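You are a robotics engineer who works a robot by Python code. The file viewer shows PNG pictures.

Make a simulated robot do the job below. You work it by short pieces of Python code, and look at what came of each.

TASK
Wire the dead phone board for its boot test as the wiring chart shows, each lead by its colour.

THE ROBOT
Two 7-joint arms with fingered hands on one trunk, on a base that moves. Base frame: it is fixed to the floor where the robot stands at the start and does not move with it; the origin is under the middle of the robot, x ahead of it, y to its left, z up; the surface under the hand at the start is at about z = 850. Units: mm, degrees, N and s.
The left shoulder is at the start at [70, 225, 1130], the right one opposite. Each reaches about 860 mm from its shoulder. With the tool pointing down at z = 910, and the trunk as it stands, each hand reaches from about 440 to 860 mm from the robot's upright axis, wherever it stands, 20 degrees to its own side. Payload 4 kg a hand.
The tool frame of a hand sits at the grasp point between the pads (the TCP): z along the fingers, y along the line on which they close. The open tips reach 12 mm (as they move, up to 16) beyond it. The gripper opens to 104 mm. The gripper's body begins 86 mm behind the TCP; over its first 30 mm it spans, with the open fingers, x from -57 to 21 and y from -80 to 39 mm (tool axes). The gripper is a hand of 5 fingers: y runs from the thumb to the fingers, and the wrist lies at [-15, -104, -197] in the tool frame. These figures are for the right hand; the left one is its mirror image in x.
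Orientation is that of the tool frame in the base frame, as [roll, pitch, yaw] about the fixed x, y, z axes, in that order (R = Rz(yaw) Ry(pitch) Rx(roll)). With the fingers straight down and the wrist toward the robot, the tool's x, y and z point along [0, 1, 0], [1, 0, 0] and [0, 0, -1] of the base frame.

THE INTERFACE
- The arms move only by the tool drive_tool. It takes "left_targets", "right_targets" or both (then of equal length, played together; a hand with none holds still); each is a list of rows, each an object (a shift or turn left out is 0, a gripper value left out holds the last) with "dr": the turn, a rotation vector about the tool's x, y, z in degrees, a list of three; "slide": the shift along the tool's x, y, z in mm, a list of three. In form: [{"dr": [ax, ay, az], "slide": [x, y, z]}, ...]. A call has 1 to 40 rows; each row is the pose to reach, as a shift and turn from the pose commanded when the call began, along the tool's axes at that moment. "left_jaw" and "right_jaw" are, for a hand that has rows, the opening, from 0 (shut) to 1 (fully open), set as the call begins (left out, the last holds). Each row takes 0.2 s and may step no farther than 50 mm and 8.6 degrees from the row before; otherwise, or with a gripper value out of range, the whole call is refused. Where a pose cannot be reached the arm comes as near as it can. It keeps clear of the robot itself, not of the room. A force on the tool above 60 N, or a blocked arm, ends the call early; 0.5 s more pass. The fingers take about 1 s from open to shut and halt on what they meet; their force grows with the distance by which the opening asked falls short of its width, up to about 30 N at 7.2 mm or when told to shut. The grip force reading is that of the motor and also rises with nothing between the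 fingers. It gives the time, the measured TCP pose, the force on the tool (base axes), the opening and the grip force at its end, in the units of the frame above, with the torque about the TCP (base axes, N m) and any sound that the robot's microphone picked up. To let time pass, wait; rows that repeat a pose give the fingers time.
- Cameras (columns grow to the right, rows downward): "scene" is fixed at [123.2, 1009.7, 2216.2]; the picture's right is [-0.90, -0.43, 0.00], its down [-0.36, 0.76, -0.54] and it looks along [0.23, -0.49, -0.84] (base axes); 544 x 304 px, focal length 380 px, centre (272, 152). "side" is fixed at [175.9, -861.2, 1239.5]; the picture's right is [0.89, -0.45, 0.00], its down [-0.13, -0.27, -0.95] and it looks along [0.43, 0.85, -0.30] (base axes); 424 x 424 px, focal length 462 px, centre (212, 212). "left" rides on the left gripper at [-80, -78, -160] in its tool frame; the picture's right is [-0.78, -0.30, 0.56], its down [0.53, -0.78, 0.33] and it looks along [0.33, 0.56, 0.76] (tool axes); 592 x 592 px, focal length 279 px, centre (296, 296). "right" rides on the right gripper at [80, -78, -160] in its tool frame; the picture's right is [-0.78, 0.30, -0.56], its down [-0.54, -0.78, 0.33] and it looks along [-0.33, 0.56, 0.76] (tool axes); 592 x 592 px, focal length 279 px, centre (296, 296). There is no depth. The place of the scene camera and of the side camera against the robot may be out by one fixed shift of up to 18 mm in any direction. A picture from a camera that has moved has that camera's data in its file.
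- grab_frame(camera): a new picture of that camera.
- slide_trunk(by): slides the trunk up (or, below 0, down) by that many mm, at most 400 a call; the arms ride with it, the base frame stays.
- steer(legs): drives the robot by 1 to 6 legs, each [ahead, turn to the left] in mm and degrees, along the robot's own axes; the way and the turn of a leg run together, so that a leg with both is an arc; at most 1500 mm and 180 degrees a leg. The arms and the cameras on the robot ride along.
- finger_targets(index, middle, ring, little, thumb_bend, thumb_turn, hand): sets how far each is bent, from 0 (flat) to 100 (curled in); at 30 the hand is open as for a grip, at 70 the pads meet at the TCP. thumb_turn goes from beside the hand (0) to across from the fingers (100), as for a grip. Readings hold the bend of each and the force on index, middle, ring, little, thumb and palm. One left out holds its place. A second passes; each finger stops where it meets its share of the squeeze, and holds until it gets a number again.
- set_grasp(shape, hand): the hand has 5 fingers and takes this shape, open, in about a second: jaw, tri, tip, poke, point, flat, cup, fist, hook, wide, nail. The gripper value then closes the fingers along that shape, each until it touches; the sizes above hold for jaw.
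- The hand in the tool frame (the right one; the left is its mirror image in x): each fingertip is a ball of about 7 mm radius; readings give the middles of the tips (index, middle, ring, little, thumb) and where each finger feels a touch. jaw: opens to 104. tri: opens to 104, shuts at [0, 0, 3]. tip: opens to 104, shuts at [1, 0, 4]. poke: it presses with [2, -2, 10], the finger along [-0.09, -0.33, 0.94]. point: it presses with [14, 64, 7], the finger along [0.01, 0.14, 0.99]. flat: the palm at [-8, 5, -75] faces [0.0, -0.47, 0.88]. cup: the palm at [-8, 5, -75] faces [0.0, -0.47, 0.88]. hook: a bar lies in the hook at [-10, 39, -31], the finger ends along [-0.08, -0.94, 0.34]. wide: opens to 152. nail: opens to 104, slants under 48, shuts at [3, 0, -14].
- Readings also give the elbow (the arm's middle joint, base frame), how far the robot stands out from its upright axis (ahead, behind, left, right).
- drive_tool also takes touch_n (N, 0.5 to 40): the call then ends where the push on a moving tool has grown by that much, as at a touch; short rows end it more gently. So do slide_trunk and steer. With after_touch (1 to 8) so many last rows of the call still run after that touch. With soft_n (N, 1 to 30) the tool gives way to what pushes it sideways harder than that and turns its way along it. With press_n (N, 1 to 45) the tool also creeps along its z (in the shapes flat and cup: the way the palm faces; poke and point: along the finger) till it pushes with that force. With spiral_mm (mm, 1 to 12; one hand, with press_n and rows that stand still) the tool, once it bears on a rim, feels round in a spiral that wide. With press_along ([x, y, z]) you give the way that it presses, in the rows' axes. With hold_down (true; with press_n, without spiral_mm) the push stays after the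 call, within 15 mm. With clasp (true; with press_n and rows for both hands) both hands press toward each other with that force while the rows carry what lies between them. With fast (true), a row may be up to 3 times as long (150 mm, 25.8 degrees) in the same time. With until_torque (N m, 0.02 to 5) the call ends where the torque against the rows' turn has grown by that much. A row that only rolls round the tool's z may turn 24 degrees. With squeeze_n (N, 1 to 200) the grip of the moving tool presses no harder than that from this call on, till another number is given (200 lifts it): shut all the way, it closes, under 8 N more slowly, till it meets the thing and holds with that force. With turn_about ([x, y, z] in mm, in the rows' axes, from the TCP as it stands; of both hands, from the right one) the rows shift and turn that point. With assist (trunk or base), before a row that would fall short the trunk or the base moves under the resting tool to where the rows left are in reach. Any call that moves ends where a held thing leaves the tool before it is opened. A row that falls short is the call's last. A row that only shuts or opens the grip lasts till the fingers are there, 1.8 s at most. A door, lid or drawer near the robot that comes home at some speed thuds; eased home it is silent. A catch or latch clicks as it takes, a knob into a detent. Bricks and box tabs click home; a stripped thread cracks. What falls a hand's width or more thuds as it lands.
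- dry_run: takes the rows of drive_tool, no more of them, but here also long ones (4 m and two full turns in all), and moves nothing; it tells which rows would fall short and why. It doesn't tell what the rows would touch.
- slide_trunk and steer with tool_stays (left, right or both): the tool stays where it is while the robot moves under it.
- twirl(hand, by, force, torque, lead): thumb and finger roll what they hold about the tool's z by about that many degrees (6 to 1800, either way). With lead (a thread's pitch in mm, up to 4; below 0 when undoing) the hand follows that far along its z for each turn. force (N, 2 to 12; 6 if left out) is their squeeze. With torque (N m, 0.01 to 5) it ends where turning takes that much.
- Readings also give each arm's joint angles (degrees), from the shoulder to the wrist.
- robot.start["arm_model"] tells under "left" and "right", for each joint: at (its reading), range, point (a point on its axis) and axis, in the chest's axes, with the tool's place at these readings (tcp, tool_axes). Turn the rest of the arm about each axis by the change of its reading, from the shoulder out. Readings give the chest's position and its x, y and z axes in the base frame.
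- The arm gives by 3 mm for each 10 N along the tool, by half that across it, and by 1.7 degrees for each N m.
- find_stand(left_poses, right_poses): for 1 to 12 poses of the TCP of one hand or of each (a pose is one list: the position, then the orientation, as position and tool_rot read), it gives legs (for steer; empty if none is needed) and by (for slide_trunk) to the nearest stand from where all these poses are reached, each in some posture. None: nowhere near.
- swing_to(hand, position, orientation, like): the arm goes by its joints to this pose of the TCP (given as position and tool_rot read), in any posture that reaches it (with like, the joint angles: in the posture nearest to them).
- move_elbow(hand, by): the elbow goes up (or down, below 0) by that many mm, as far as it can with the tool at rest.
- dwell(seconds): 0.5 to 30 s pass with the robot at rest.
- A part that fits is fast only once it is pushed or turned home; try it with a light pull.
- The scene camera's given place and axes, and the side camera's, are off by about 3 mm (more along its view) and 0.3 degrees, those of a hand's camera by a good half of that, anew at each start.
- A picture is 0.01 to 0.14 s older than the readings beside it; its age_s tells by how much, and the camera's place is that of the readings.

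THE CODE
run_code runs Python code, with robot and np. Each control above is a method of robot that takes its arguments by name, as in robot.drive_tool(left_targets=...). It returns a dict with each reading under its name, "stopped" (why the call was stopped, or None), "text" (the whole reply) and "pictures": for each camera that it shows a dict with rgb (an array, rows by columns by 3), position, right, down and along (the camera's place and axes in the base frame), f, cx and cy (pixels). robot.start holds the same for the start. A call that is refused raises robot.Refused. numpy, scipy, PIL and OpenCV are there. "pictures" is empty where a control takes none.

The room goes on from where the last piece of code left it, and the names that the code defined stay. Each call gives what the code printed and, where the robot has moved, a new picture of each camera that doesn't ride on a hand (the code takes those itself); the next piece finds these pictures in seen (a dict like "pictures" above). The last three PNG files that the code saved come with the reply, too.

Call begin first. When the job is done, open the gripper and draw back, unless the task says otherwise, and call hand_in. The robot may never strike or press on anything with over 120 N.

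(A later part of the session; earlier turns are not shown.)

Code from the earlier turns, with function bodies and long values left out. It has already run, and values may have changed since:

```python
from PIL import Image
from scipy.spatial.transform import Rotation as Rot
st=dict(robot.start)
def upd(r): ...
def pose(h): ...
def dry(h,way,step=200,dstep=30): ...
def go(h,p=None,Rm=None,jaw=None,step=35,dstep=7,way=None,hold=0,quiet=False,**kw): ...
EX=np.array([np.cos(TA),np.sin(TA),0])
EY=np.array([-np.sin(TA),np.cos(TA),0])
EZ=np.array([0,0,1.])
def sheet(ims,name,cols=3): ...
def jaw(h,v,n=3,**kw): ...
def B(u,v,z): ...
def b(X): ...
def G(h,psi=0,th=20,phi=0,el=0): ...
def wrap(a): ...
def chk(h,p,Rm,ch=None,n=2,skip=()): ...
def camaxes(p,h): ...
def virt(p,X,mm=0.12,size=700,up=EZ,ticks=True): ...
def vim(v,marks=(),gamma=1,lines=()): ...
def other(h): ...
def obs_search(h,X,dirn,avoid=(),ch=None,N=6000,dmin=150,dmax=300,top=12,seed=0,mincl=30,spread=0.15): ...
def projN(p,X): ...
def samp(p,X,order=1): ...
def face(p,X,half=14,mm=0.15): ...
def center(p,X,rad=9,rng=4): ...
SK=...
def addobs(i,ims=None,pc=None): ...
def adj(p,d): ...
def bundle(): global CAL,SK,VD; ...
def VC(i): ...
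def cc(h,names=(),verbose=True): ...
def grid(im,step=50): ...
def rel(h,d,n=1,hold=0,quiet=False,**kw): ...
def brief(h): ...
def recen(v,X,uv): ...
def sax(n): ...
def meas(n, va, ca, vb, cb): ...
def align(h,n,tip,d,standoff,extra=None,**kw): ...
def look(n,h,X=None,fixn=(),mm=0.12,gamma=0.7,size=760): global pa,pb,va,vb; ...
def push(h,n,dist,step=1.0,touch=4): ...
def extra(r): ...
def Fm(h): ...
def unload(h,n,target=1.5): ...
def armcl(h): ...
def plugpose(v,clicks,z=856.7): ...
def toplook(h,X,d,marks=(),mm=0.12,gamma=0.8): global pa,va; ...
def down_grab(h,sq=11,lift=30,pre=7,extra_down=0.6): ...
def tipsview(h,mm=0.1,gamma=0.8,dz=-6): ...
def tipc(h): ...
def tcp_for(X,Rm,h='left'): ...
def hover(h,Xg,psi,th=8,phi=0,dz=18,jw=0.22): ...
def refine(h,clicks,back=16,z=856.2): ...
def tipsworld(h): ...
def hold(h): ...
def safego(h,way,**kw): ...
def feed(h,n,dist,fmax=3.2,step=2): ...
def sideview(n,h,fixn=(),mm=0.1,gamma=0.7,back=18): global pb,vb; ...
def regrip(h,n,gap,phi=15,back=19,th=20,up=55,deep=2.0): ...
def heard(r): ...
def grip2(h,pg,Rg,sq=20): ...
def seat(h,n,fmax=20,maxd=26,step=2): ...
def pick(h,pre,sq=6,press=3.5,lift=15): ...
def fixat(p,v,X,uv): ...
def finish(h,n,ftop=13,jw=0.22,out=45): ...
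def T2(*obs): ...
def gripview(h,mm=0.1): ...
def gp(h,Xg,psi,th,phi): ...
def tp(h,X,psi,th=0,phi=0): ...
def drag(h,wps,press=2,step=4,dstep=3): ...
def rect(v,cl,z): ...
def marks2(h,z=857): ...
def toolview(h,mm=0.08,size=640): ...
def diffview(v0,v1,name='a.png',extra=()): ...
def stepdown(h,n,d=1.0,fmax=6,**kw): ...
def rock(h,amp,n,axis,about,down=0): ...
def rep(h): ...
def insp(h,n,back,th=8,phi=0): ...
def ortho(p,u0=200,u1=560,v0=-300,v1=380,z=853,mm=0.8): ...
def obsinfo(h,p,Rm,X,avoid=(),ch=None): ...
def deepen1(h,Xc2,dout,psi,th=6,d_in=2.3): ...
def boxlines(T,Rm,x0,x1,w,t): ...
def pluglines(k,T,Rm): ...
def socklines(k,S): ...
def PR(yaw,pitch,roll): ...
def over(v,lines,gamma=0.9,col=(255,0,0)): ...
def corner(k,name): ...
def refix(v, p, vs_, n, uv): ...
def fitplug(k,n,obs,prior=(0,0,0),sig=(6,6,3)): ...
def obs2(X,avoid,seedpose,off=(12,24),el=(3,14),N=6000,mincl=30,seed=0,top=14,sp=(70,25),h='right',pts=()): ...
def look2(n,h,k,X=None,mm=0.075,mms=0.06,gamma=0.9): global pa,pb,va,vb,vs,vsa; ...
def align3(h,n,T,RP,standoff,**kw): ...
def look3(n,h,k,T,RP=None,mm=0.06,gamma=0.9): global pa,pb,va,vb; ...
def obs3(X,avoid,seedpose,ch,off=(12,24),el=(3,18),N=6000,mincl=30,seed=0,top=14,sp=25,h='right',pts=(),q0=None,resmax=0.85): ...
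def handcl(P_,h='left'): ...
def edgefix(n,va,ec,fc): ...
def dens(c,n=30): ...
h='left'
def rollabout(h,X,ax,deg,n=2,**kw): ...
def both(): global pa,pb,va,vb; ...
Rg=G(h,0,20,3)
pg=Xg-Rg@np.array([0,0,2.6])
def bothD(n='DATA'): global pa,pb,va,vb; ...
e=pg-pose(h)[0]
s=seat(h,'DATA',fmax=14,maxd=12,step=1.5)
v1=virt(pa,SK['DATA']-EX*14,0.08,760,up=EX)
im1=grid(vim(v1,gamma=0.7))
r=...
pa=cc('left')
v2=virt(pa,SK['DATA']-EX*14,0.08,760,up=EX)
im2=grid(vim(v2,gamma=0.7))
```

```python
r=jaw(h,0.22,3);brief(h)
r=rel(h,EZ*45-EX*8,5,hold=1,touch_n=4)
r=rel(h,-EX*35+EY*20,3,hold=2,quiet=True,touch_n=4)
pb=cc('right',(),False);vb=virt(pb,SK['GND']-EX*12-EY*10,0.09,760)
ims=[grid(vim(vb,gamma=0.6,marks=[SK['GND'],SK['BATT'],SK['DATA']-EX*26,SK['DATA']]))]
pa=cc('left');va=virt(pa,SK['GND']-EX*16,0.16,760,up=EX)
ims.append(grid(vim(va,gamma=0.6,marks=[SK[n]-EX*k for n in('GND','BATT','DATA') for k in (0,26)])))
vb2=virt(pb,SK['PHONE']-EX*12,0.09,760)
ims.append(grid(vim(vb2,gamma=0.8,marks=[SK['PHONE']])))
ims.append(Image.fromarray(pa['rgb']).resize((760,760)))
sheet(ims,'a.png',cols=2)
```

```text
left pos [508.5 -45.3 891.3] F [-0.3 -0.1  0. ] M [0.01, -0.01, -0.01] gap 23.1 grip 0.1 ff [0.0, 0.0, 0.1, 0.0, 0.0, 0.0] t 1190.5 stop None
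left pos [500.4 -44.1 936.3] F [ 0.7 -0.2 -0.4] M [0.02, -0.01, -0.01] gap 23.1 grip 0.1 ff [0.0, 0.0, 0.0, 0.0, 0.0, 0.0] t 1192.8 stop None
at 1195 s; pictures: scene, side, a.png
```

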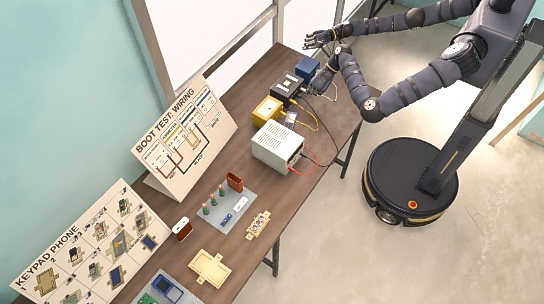

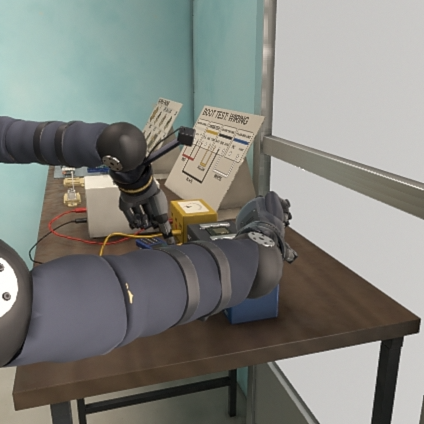

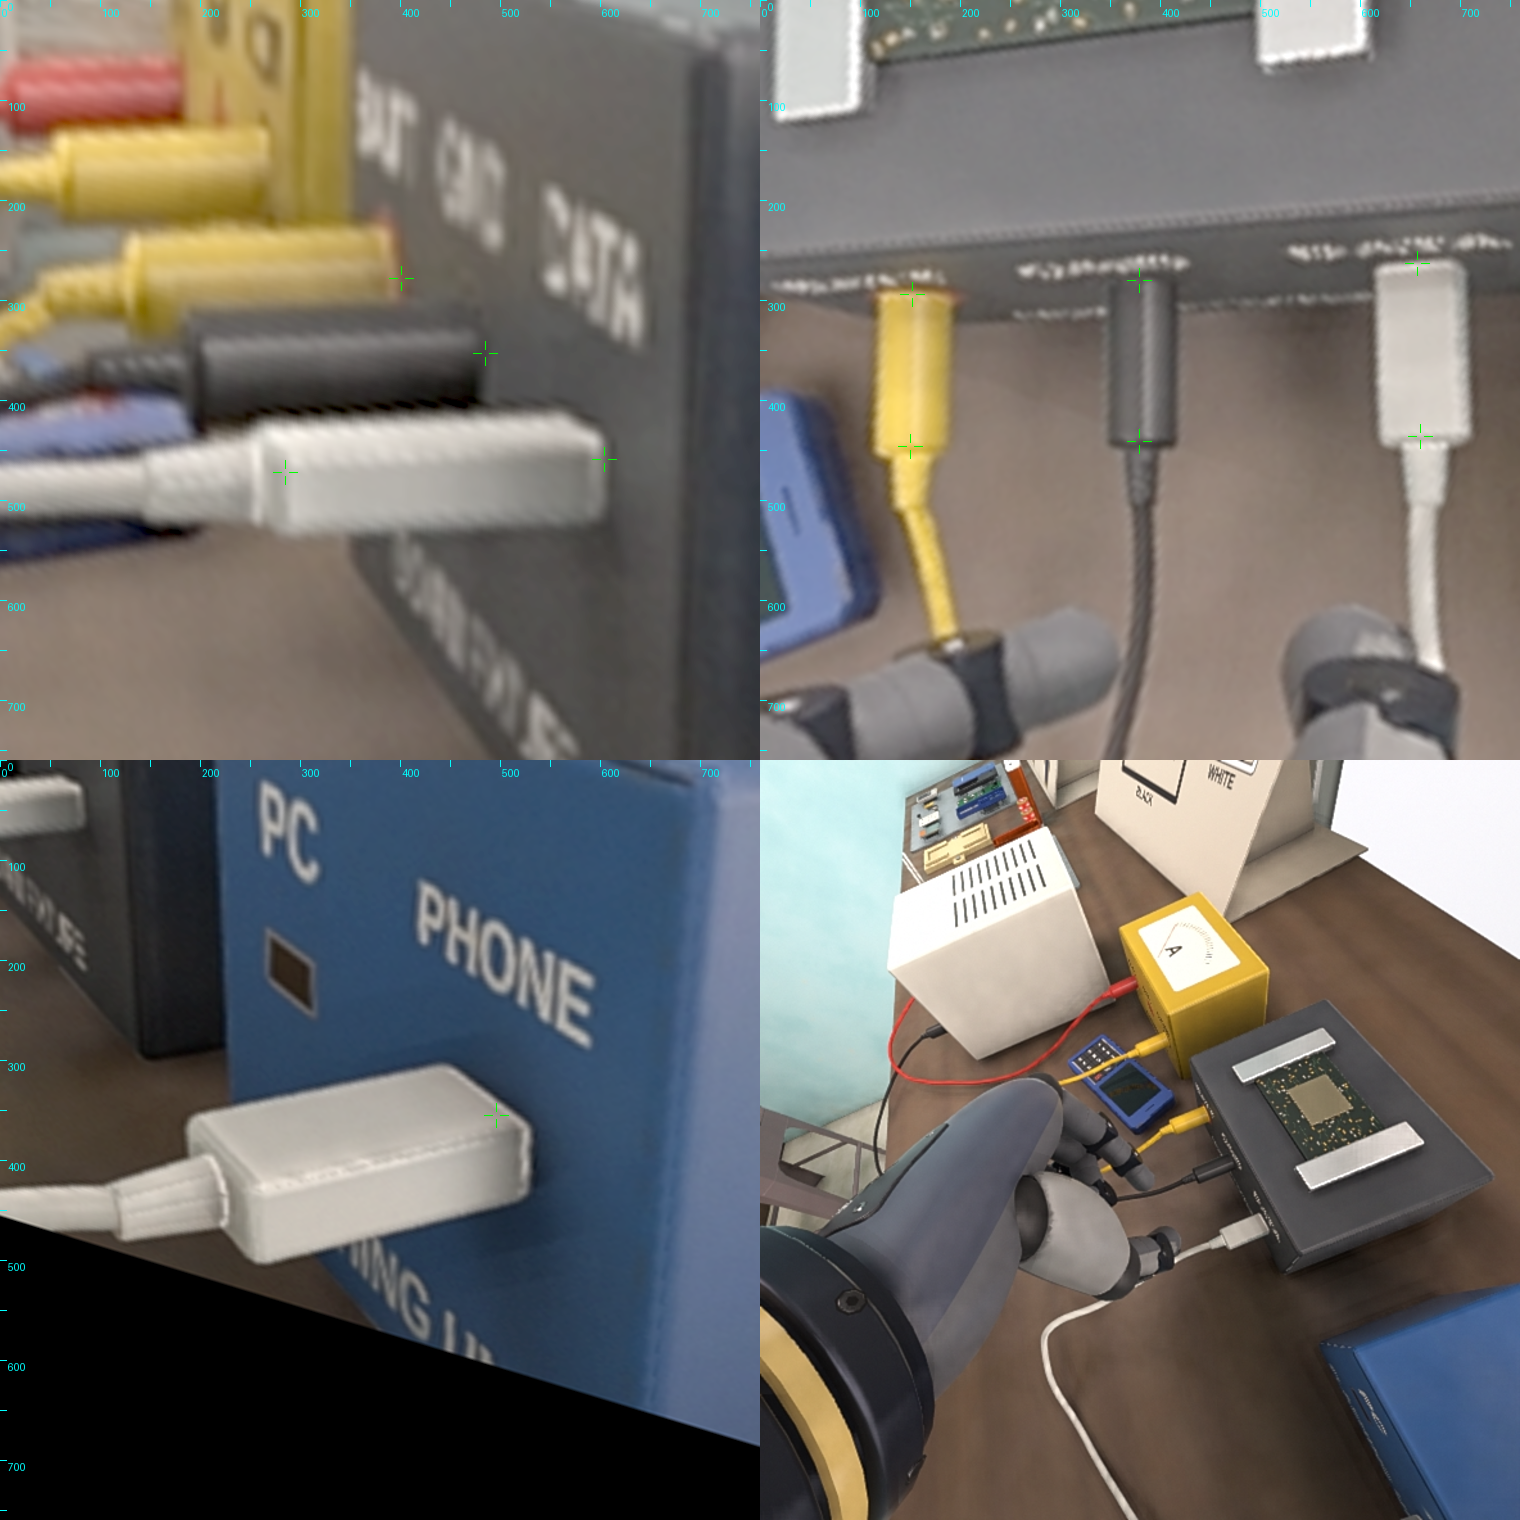

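```python
n='BATT'
Rg=G(h,0,20,3);Xg=SK[n]+B(-20,0.3,0);pg=Xg-Rg@np.array([0,0,2.0])
zt=-Rg[:,2];zt=zt-EX*(zt@EX);zt/=np.linalg.norm(zt)
safego(h,[(pg+zt*48-EX*10,Rg),(pg+zt*25,Rg)],step=10,dstep=4,hold=2,quiet=True,touch_n=4);brief(h)
grip2(h,pg,Rg,sq=18)
s=seat(h,n,fmax=12,maxd=14,step=2);print('snap',s)
def pulltest(h,n):
    for i in range(9):
        f=Fm(h)[0]
        if f>1.6: break
        r=rel(h,-sax(n)*min(5,max(0.6,(2.0-f)*0.4))+EY*Fm(h)[1]*0.2,2,hold=3,quiet=True);print('   pull',b(pose(h)[0]),Fm(h),heard(r))
    for i in range(8):
        if -Fm(h)[0]>7: break
        r=rel(h,sax(n)*2,2,hold=2,quiet=True);print('   push',b(pose(h)[0]),Fm(h),heard(r))
    for i in range(5):
        f=Fm(h)[0]
        if f>-2.0: break
        r=rel(h,-sax(n)*max(0.6,(-1.0-f)*0.45),2,hold=3,quiet=True);print('   ease',b(pose(h)[0]),Fm(h),heard(r))
pulltest(h,n)
r=jaw(h,0.2,3);brief(h)
r=rel(h,EZ*45-EX*8,5,hold=1,touch_n=4)
r=rel(h,-EX*22+EY*20,3,hold=2,touch_n=4)
pa=cc('left');va=virt(pa,SK['GND']-EX*16,0.16,760,up=EX)
ims=[grid(vim(va,gamma=0.6,marks=[SK[n]-EX*k for n in('GND','BATT','DATA') for k in (0,26)]))]
va=virt(pa,SK['mA']-EX*16,0.16,760,up=EX)
ims.append(grid(vim(va,gamma=0.8,marks=[SK[n]-EX*k for n in('5A','COM') for k in (0,26)])))
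sheet(ims,'a.png',cols=2)
```

```text
armcl (142.8, 'fix', 4)
left pos [503.   45.7 915.8] F [ 0.1  0.  -0.2] M [0.01, 0.01, -0.03] gap 23.1 grip 0.0 ff [0.0, 0.1, 0.0, 0.0, 0.1, 0.0] t 1199.8 stop None
left pos [503.7  43.6 891.1] F [ 0.3 -0.1  0.2] M [0.0, -0.01, 0.0] gap 23.1 grip 0.0 ff [0.0, 0.1, 0.0, 0.0, 0.0, 0.0] t 1201.2 stop None
left pos [503.4  43.4 890.9] F [ 1.4 -0.7  0. ] M [-0.03, 0.0, 0.01] gap 7.5 grip 18.0 ff [16.7, 0.0, 0.0, 0.0, 16.6, 0.1] t 1203.7 stop None
   gap 7.5 grip 18.0 ff 16.7 16.6 [-1.8, 8.7, 4.6] [-0.4, -11.4, 1.9] [[-0.8, 5.6, 2.8], None, None, None, [-0.1, -6.8, 2.9]]
   [ 0.6  0.2 -0.1] F [-2.2 -0.3 -0.1] ff [16.8, 0.1, 0.1, 0.0, 16.7, 0.0] 7.5 [] 
   [ 1.9 -0.2 -0.5] F [-5.9 -0.6  0.2] ff [16.4, 0.1, 0.0, 0.0, 17.0, 0.0] 7.2 [] 
   [ 2.3 -0.1 -0.7] F [-8.9 -0.5  0.5] ff [16.6, 0.0, 0.0, 0.0, 17.3, 0.0] 7.2 [] 
   [3.5 1.8 0.2] F [-12.9  -1.3   0.8] ff [15.6, 0.0, 0.0, 0.0, 17.4, 0.0] 6.8 [] 
snap False
   pull [505.9  44.2 890.4] [-6.5 -0.2  0.1] []
   pull [504.2  42.8 890.2] [-0.8  0.6  0.1] []
   pull [503.8  42.9 889.9] [ 2.1 -0.2  0.1] []
   push [504.5  43.1 890.4] [-0.6 -1.1 -0.1] []
   push [504.2  44.4 890. ] [-4.9 -2.1 -0.2] []
   push [504.5  44.4 890. ] [-6.8 -1.6  0.8] []
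   push [506.7  44.8 890.4] [-10.2  -1.8   0.5] []
   ease [505.   43.4 890.1] [-4.1  0.1  0. ] []
   ease [504.7  43.4 890.1] [-2.6  0.3  0. ] []
   ease [505.   43.2 889.7] [ 0.1  0.3 -0.1] []
left pos [504.2  43.1 891.3] F [0.3 0.2 0.1] M [0.02, -0.01, 0.0] gap 21.3 grip 0.1 ff [0.1, 0.0, 0.1, 0.1, 0.0, 0.1] t 1219.7 stop None
left pos [498.   41.9 934.4] F [-0.4 -0.2 -0.7] M [-0.03, -0.02, 0.03] gap 21.3 grip 0.0 ff [0.1, 0.0, 0.0, 0.0, 0.0, 0.0] t 1222.0 stop None
left pos [474.9  63.9 935.6] F [-0.1  0.2 -0.4] M [0.02, 0.0, 0.01] gap 21.3 grip 0.0 ff [0.0, 0.0, 0.1, 0.0, 0.0, 0.0] t 1223.7 stop None
at 1224 s; pictures: scene, side, a.png
```

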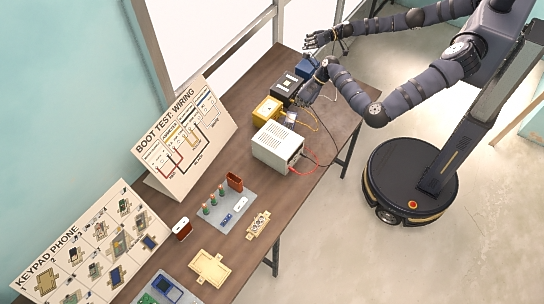

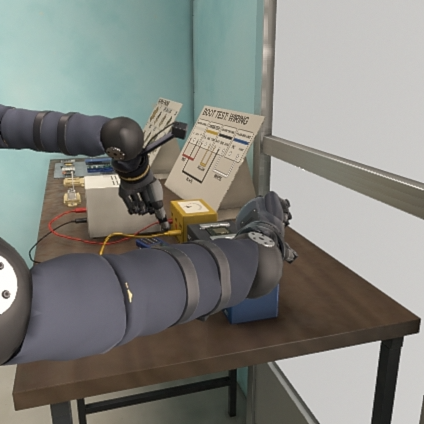

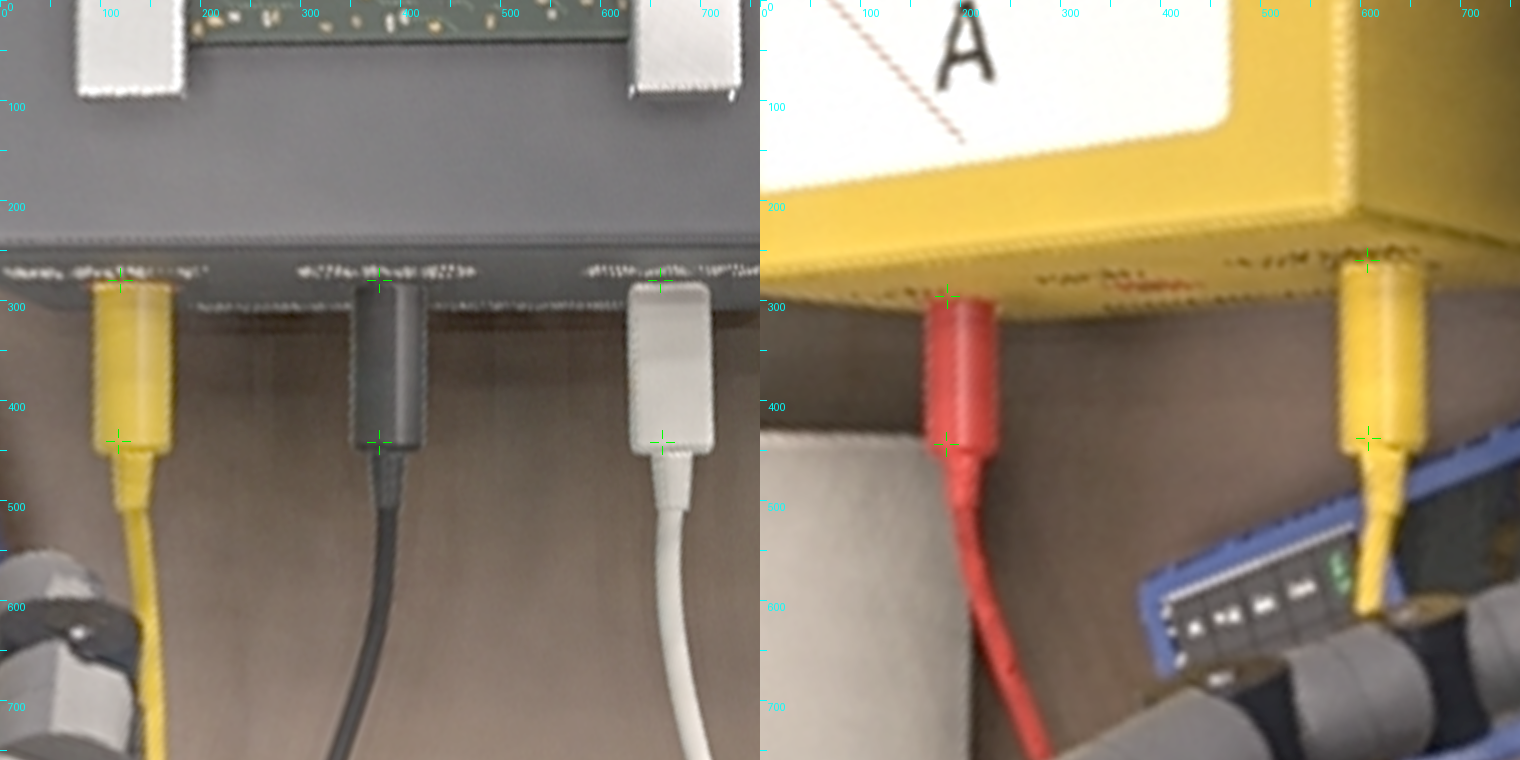

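```python
rel('left',EZ*45,3,hold=0,quiet=True)
p0,R0=pose('right')
safego('right',[(p0+B(0,-20,25),R0),(p0+B(-30,-130,75),R0),(p0+B(-90,-220,130),R0)],step=20,hold=1,quiet=True,touch_n=6);brief('right')
pL,RL=pose('left');PL=B(470,-125,975)
print(handcl((PL,RL),'left'))
safego('left',[(PL,RL)],step=20,hold=2,quiet=True);brief('left')
pa=cc('left');va=virt(pa,SK['PHONE']-EX*14,0.10,760,up=EX)
sheet([grid(vim(va,gamma=0.8,marks=[SK['PHONE']])),Image.fromarray(pa['rgb']).resize((760,760))],'a.png')
```

```text
armcl (378.2, 'table', 4)
right pos [ 527.4 -411.5 1107.5] F [ 1.5 -0.7  0. ] M [0.0, 0.01, -0.03] gap 23.2 grip 0.0 ff [0.1, 0.0, 0.0, 0.0, 0.1, 0.0] t 1236.2 stop None
146
   armcl (208.1, 'table', 0)
left pos [ 469.6 -124.7  975.6] F [-1.1  0.  -0.3] M [0.0, 0.05, 0.0] gap 21.3 grip 0.0 ff [0.0, 0.0, 0.0, 0.0, 0.1, 0.0] t 1238.9 stop None
at 1239 s; pictures: scene, side, a.png
```

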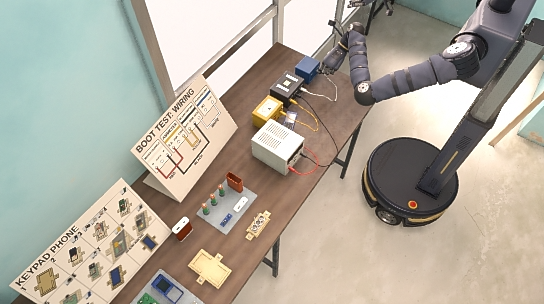

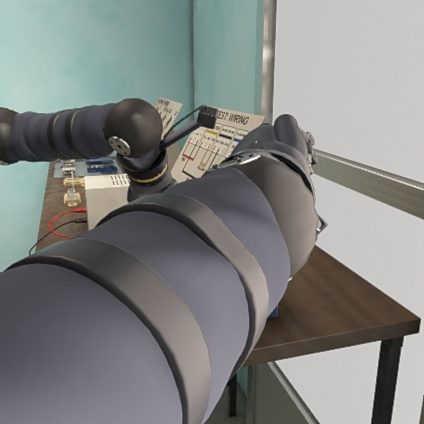

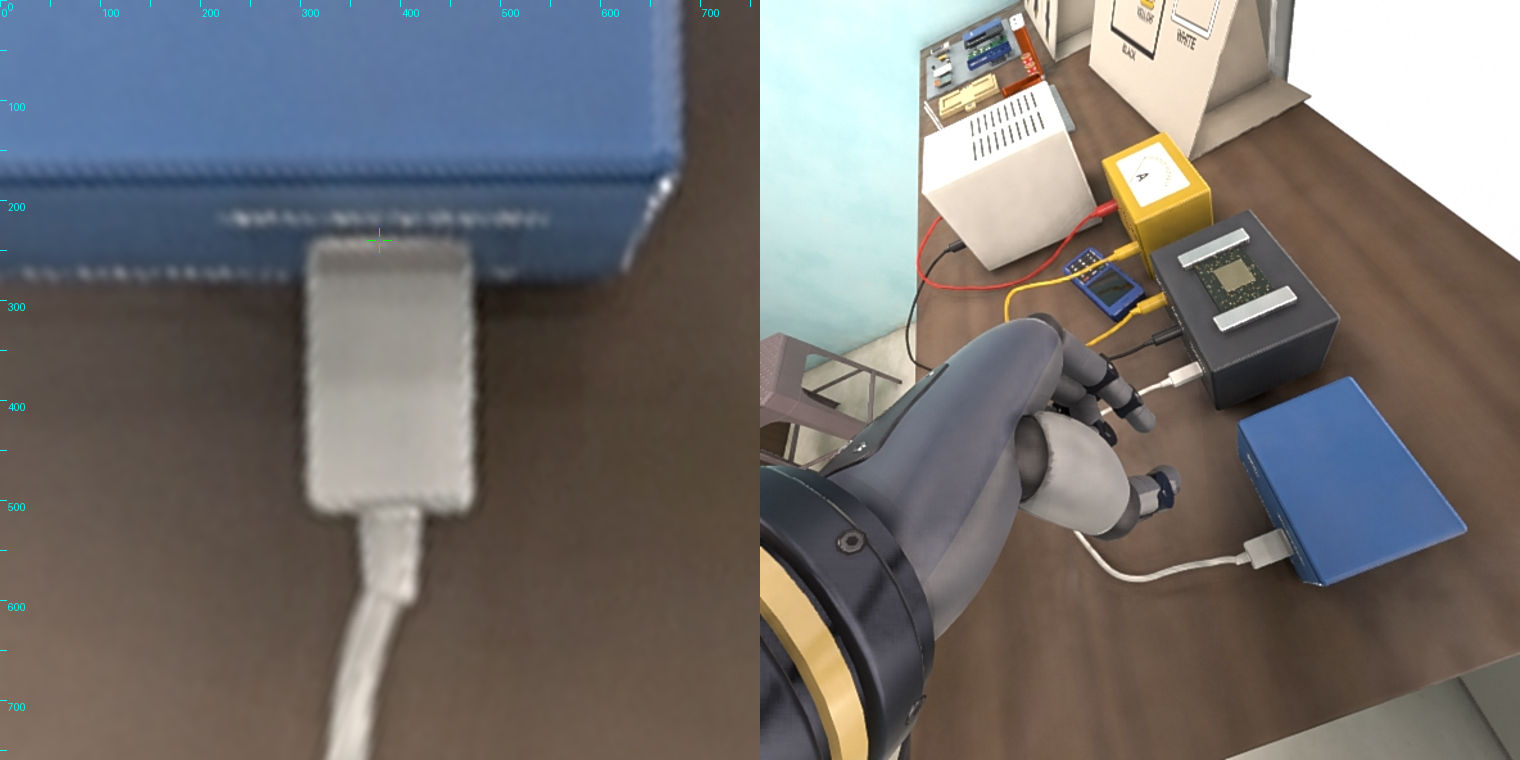

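```python
way=[(B(380,-40,1050),RL),(B(230,190,1040),RL)]
print(dry('left',way))
safego('left',way,step=22,hold=2,quiet=True,touch_n=6);brief('left')
pa=cc('left');va=virt(pa,SK['earth']-EX*12,0.18,760,up=EX+EZ*0.3)
sheet([grid(vim(va,gamma=0.8,marks=[SK['plus'],SK['minus'],SK['plus']-EX*26,SK['minus']-EX*26])),Image.fromarray(pa['rgb']).resize((1000,1000))],'a.png')
```

```text
every row is in reach
left fingertips at the last pose, as now bent (base frame): [[264.0, 166.0, 1035.0], [236.0, 151.0, 1082.0], [217.0, 152.0, 1084.0], [204.0, 152.0, 1086.0], [257.0, 130.0, 1038.0]]
   armcl (289.8, 'supply', 4)
left pos [ 230.4  190.3 1038.9] F [ 0.5 -0.2 -0.6] M [-0.04, 0.03, 0.01] gap 21.3 grip 0.0 ff [0.0, 0.1, 0.1, 0.0, 0.0, 0.0] t 1256.4 stop None
at 1256 s; pictures: scene, side, a.png
```

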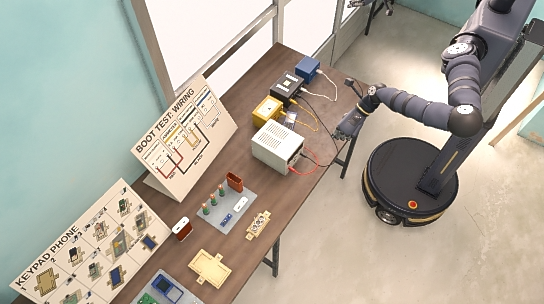

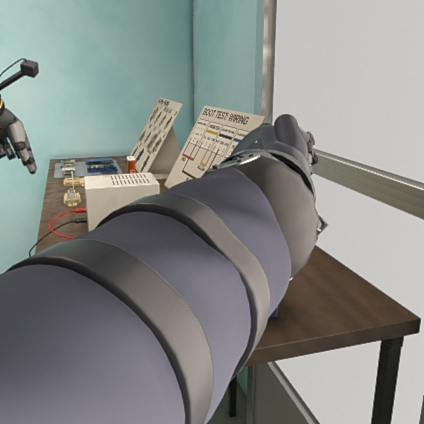

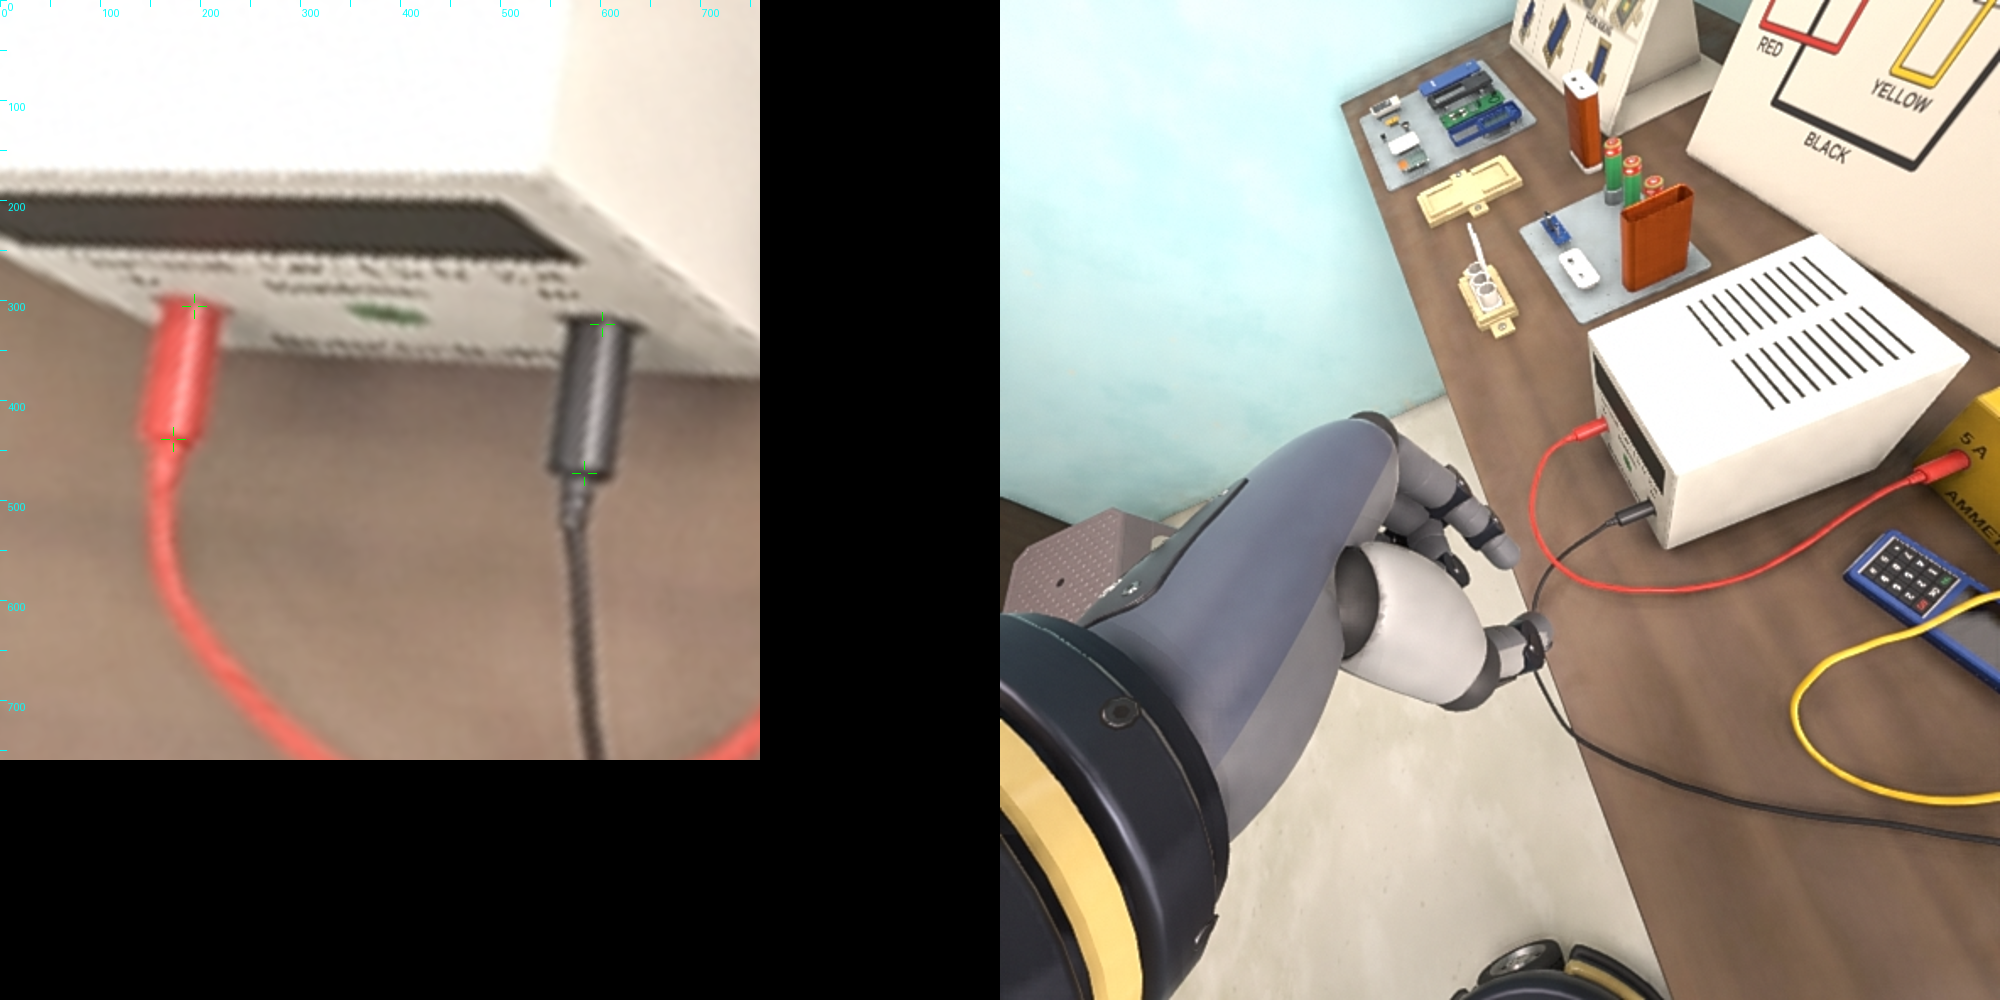

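```python
R2=Rot.from_rotvec(-EY*np.radians(28)).as_matrix()@RL
way=[(B(250,150,1120),R2)]
t=dry('left',way);print(t[:200])
if t.startswith('every row'): safego('left',way,step=20,dstep=5,hold=2,quiet=True,touch_n=6)
for hh in('left','right'):
    upd(robot.set_grasp(shape='jaw',hand=hh));jaw(hh,1.0,3);brief(hh)
upd(robot.dwell(seconds=3))
pa=cc('left')
va=virt(pa,B(660,330,1010),0.62,760)
s0=robot.start['pictures']['scene']['rgb'];s1=robot.grab_frame(camera='scene')['pictures']['scene']['rgb']
crop=lambda a:Image.fromarray(a[30:304,100:400]).resize((832,760),Image.BICUBIC)
sheet([vim(va),Image.fromarray(pa['rgb']).resize((760,760))],'a.png')
sheet([crop(s0),crop(s1)],'b.png')
```

```text
every row is in reach
left fingertips at the last pose, as now bent (base frame): [[278.0, 123.0, 1117.0], [231.0, 111.0, 1147.0], [213.0, 111.0, 1140.0], [202.0, 112.0, 1136.0], [270.0, 87.0, 1119.0]
   armcl (353.8, 'supply', 4)
left pos [ 251.1  150.7 1120.7] F [ 0.4  0.7 -0.5] M [-0.01, -0.01, -0.02] gap 95.0 grip 0.2 ff [0.1, 0.0, 0.0, 0.1, 0.0, 0.1] t 1262.8 stop None
right pos [ 527.6 -411.4 1107.2] F [-0.1 -0.1 -1.1] M [0.0, -0.01, -0.01] gap 96.0 grip 0.0 ff [0.1, 0.0, 0.0, 0.0, 0.0, 0.0] t 1264.6 stop None
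at 1268 s; pictures: scene, side, a.png, b.png
```

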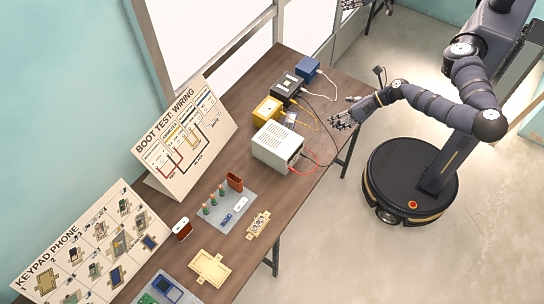

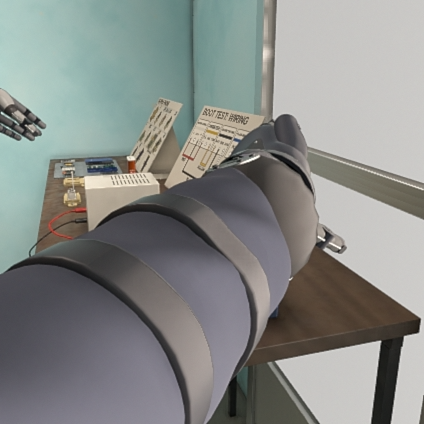

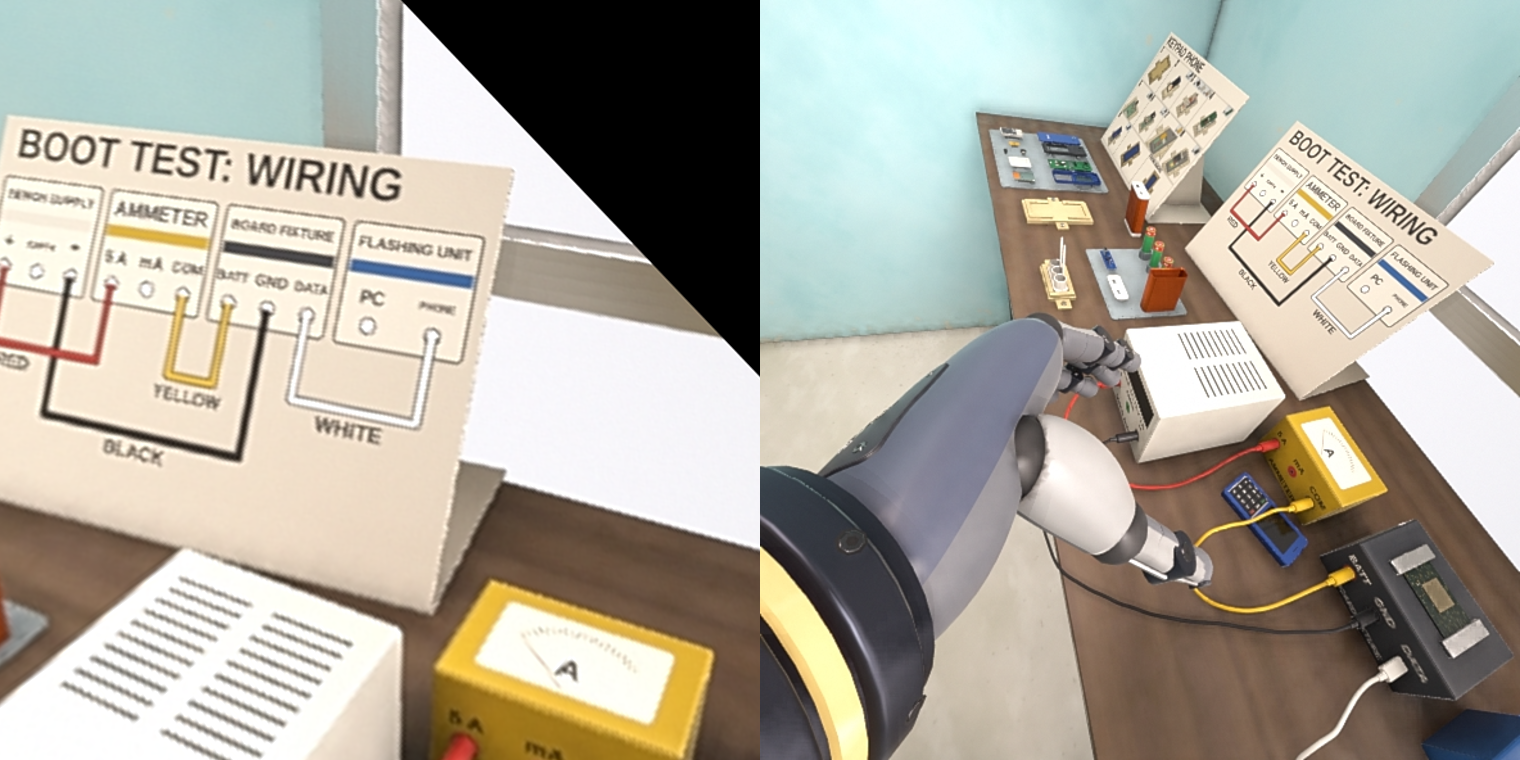

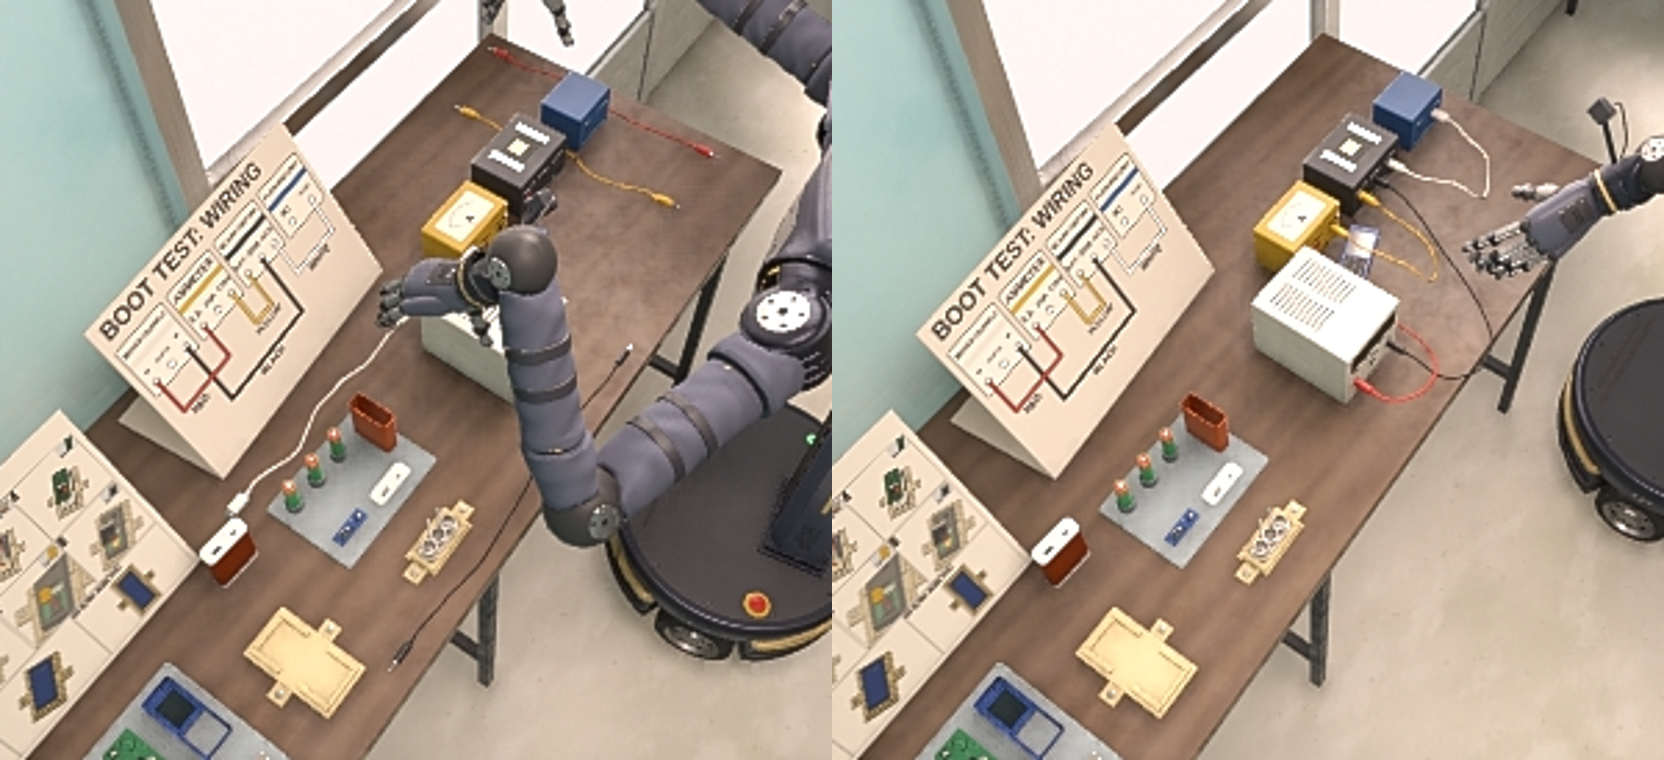

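Request:
hand_in()

```text
Handed in.
```

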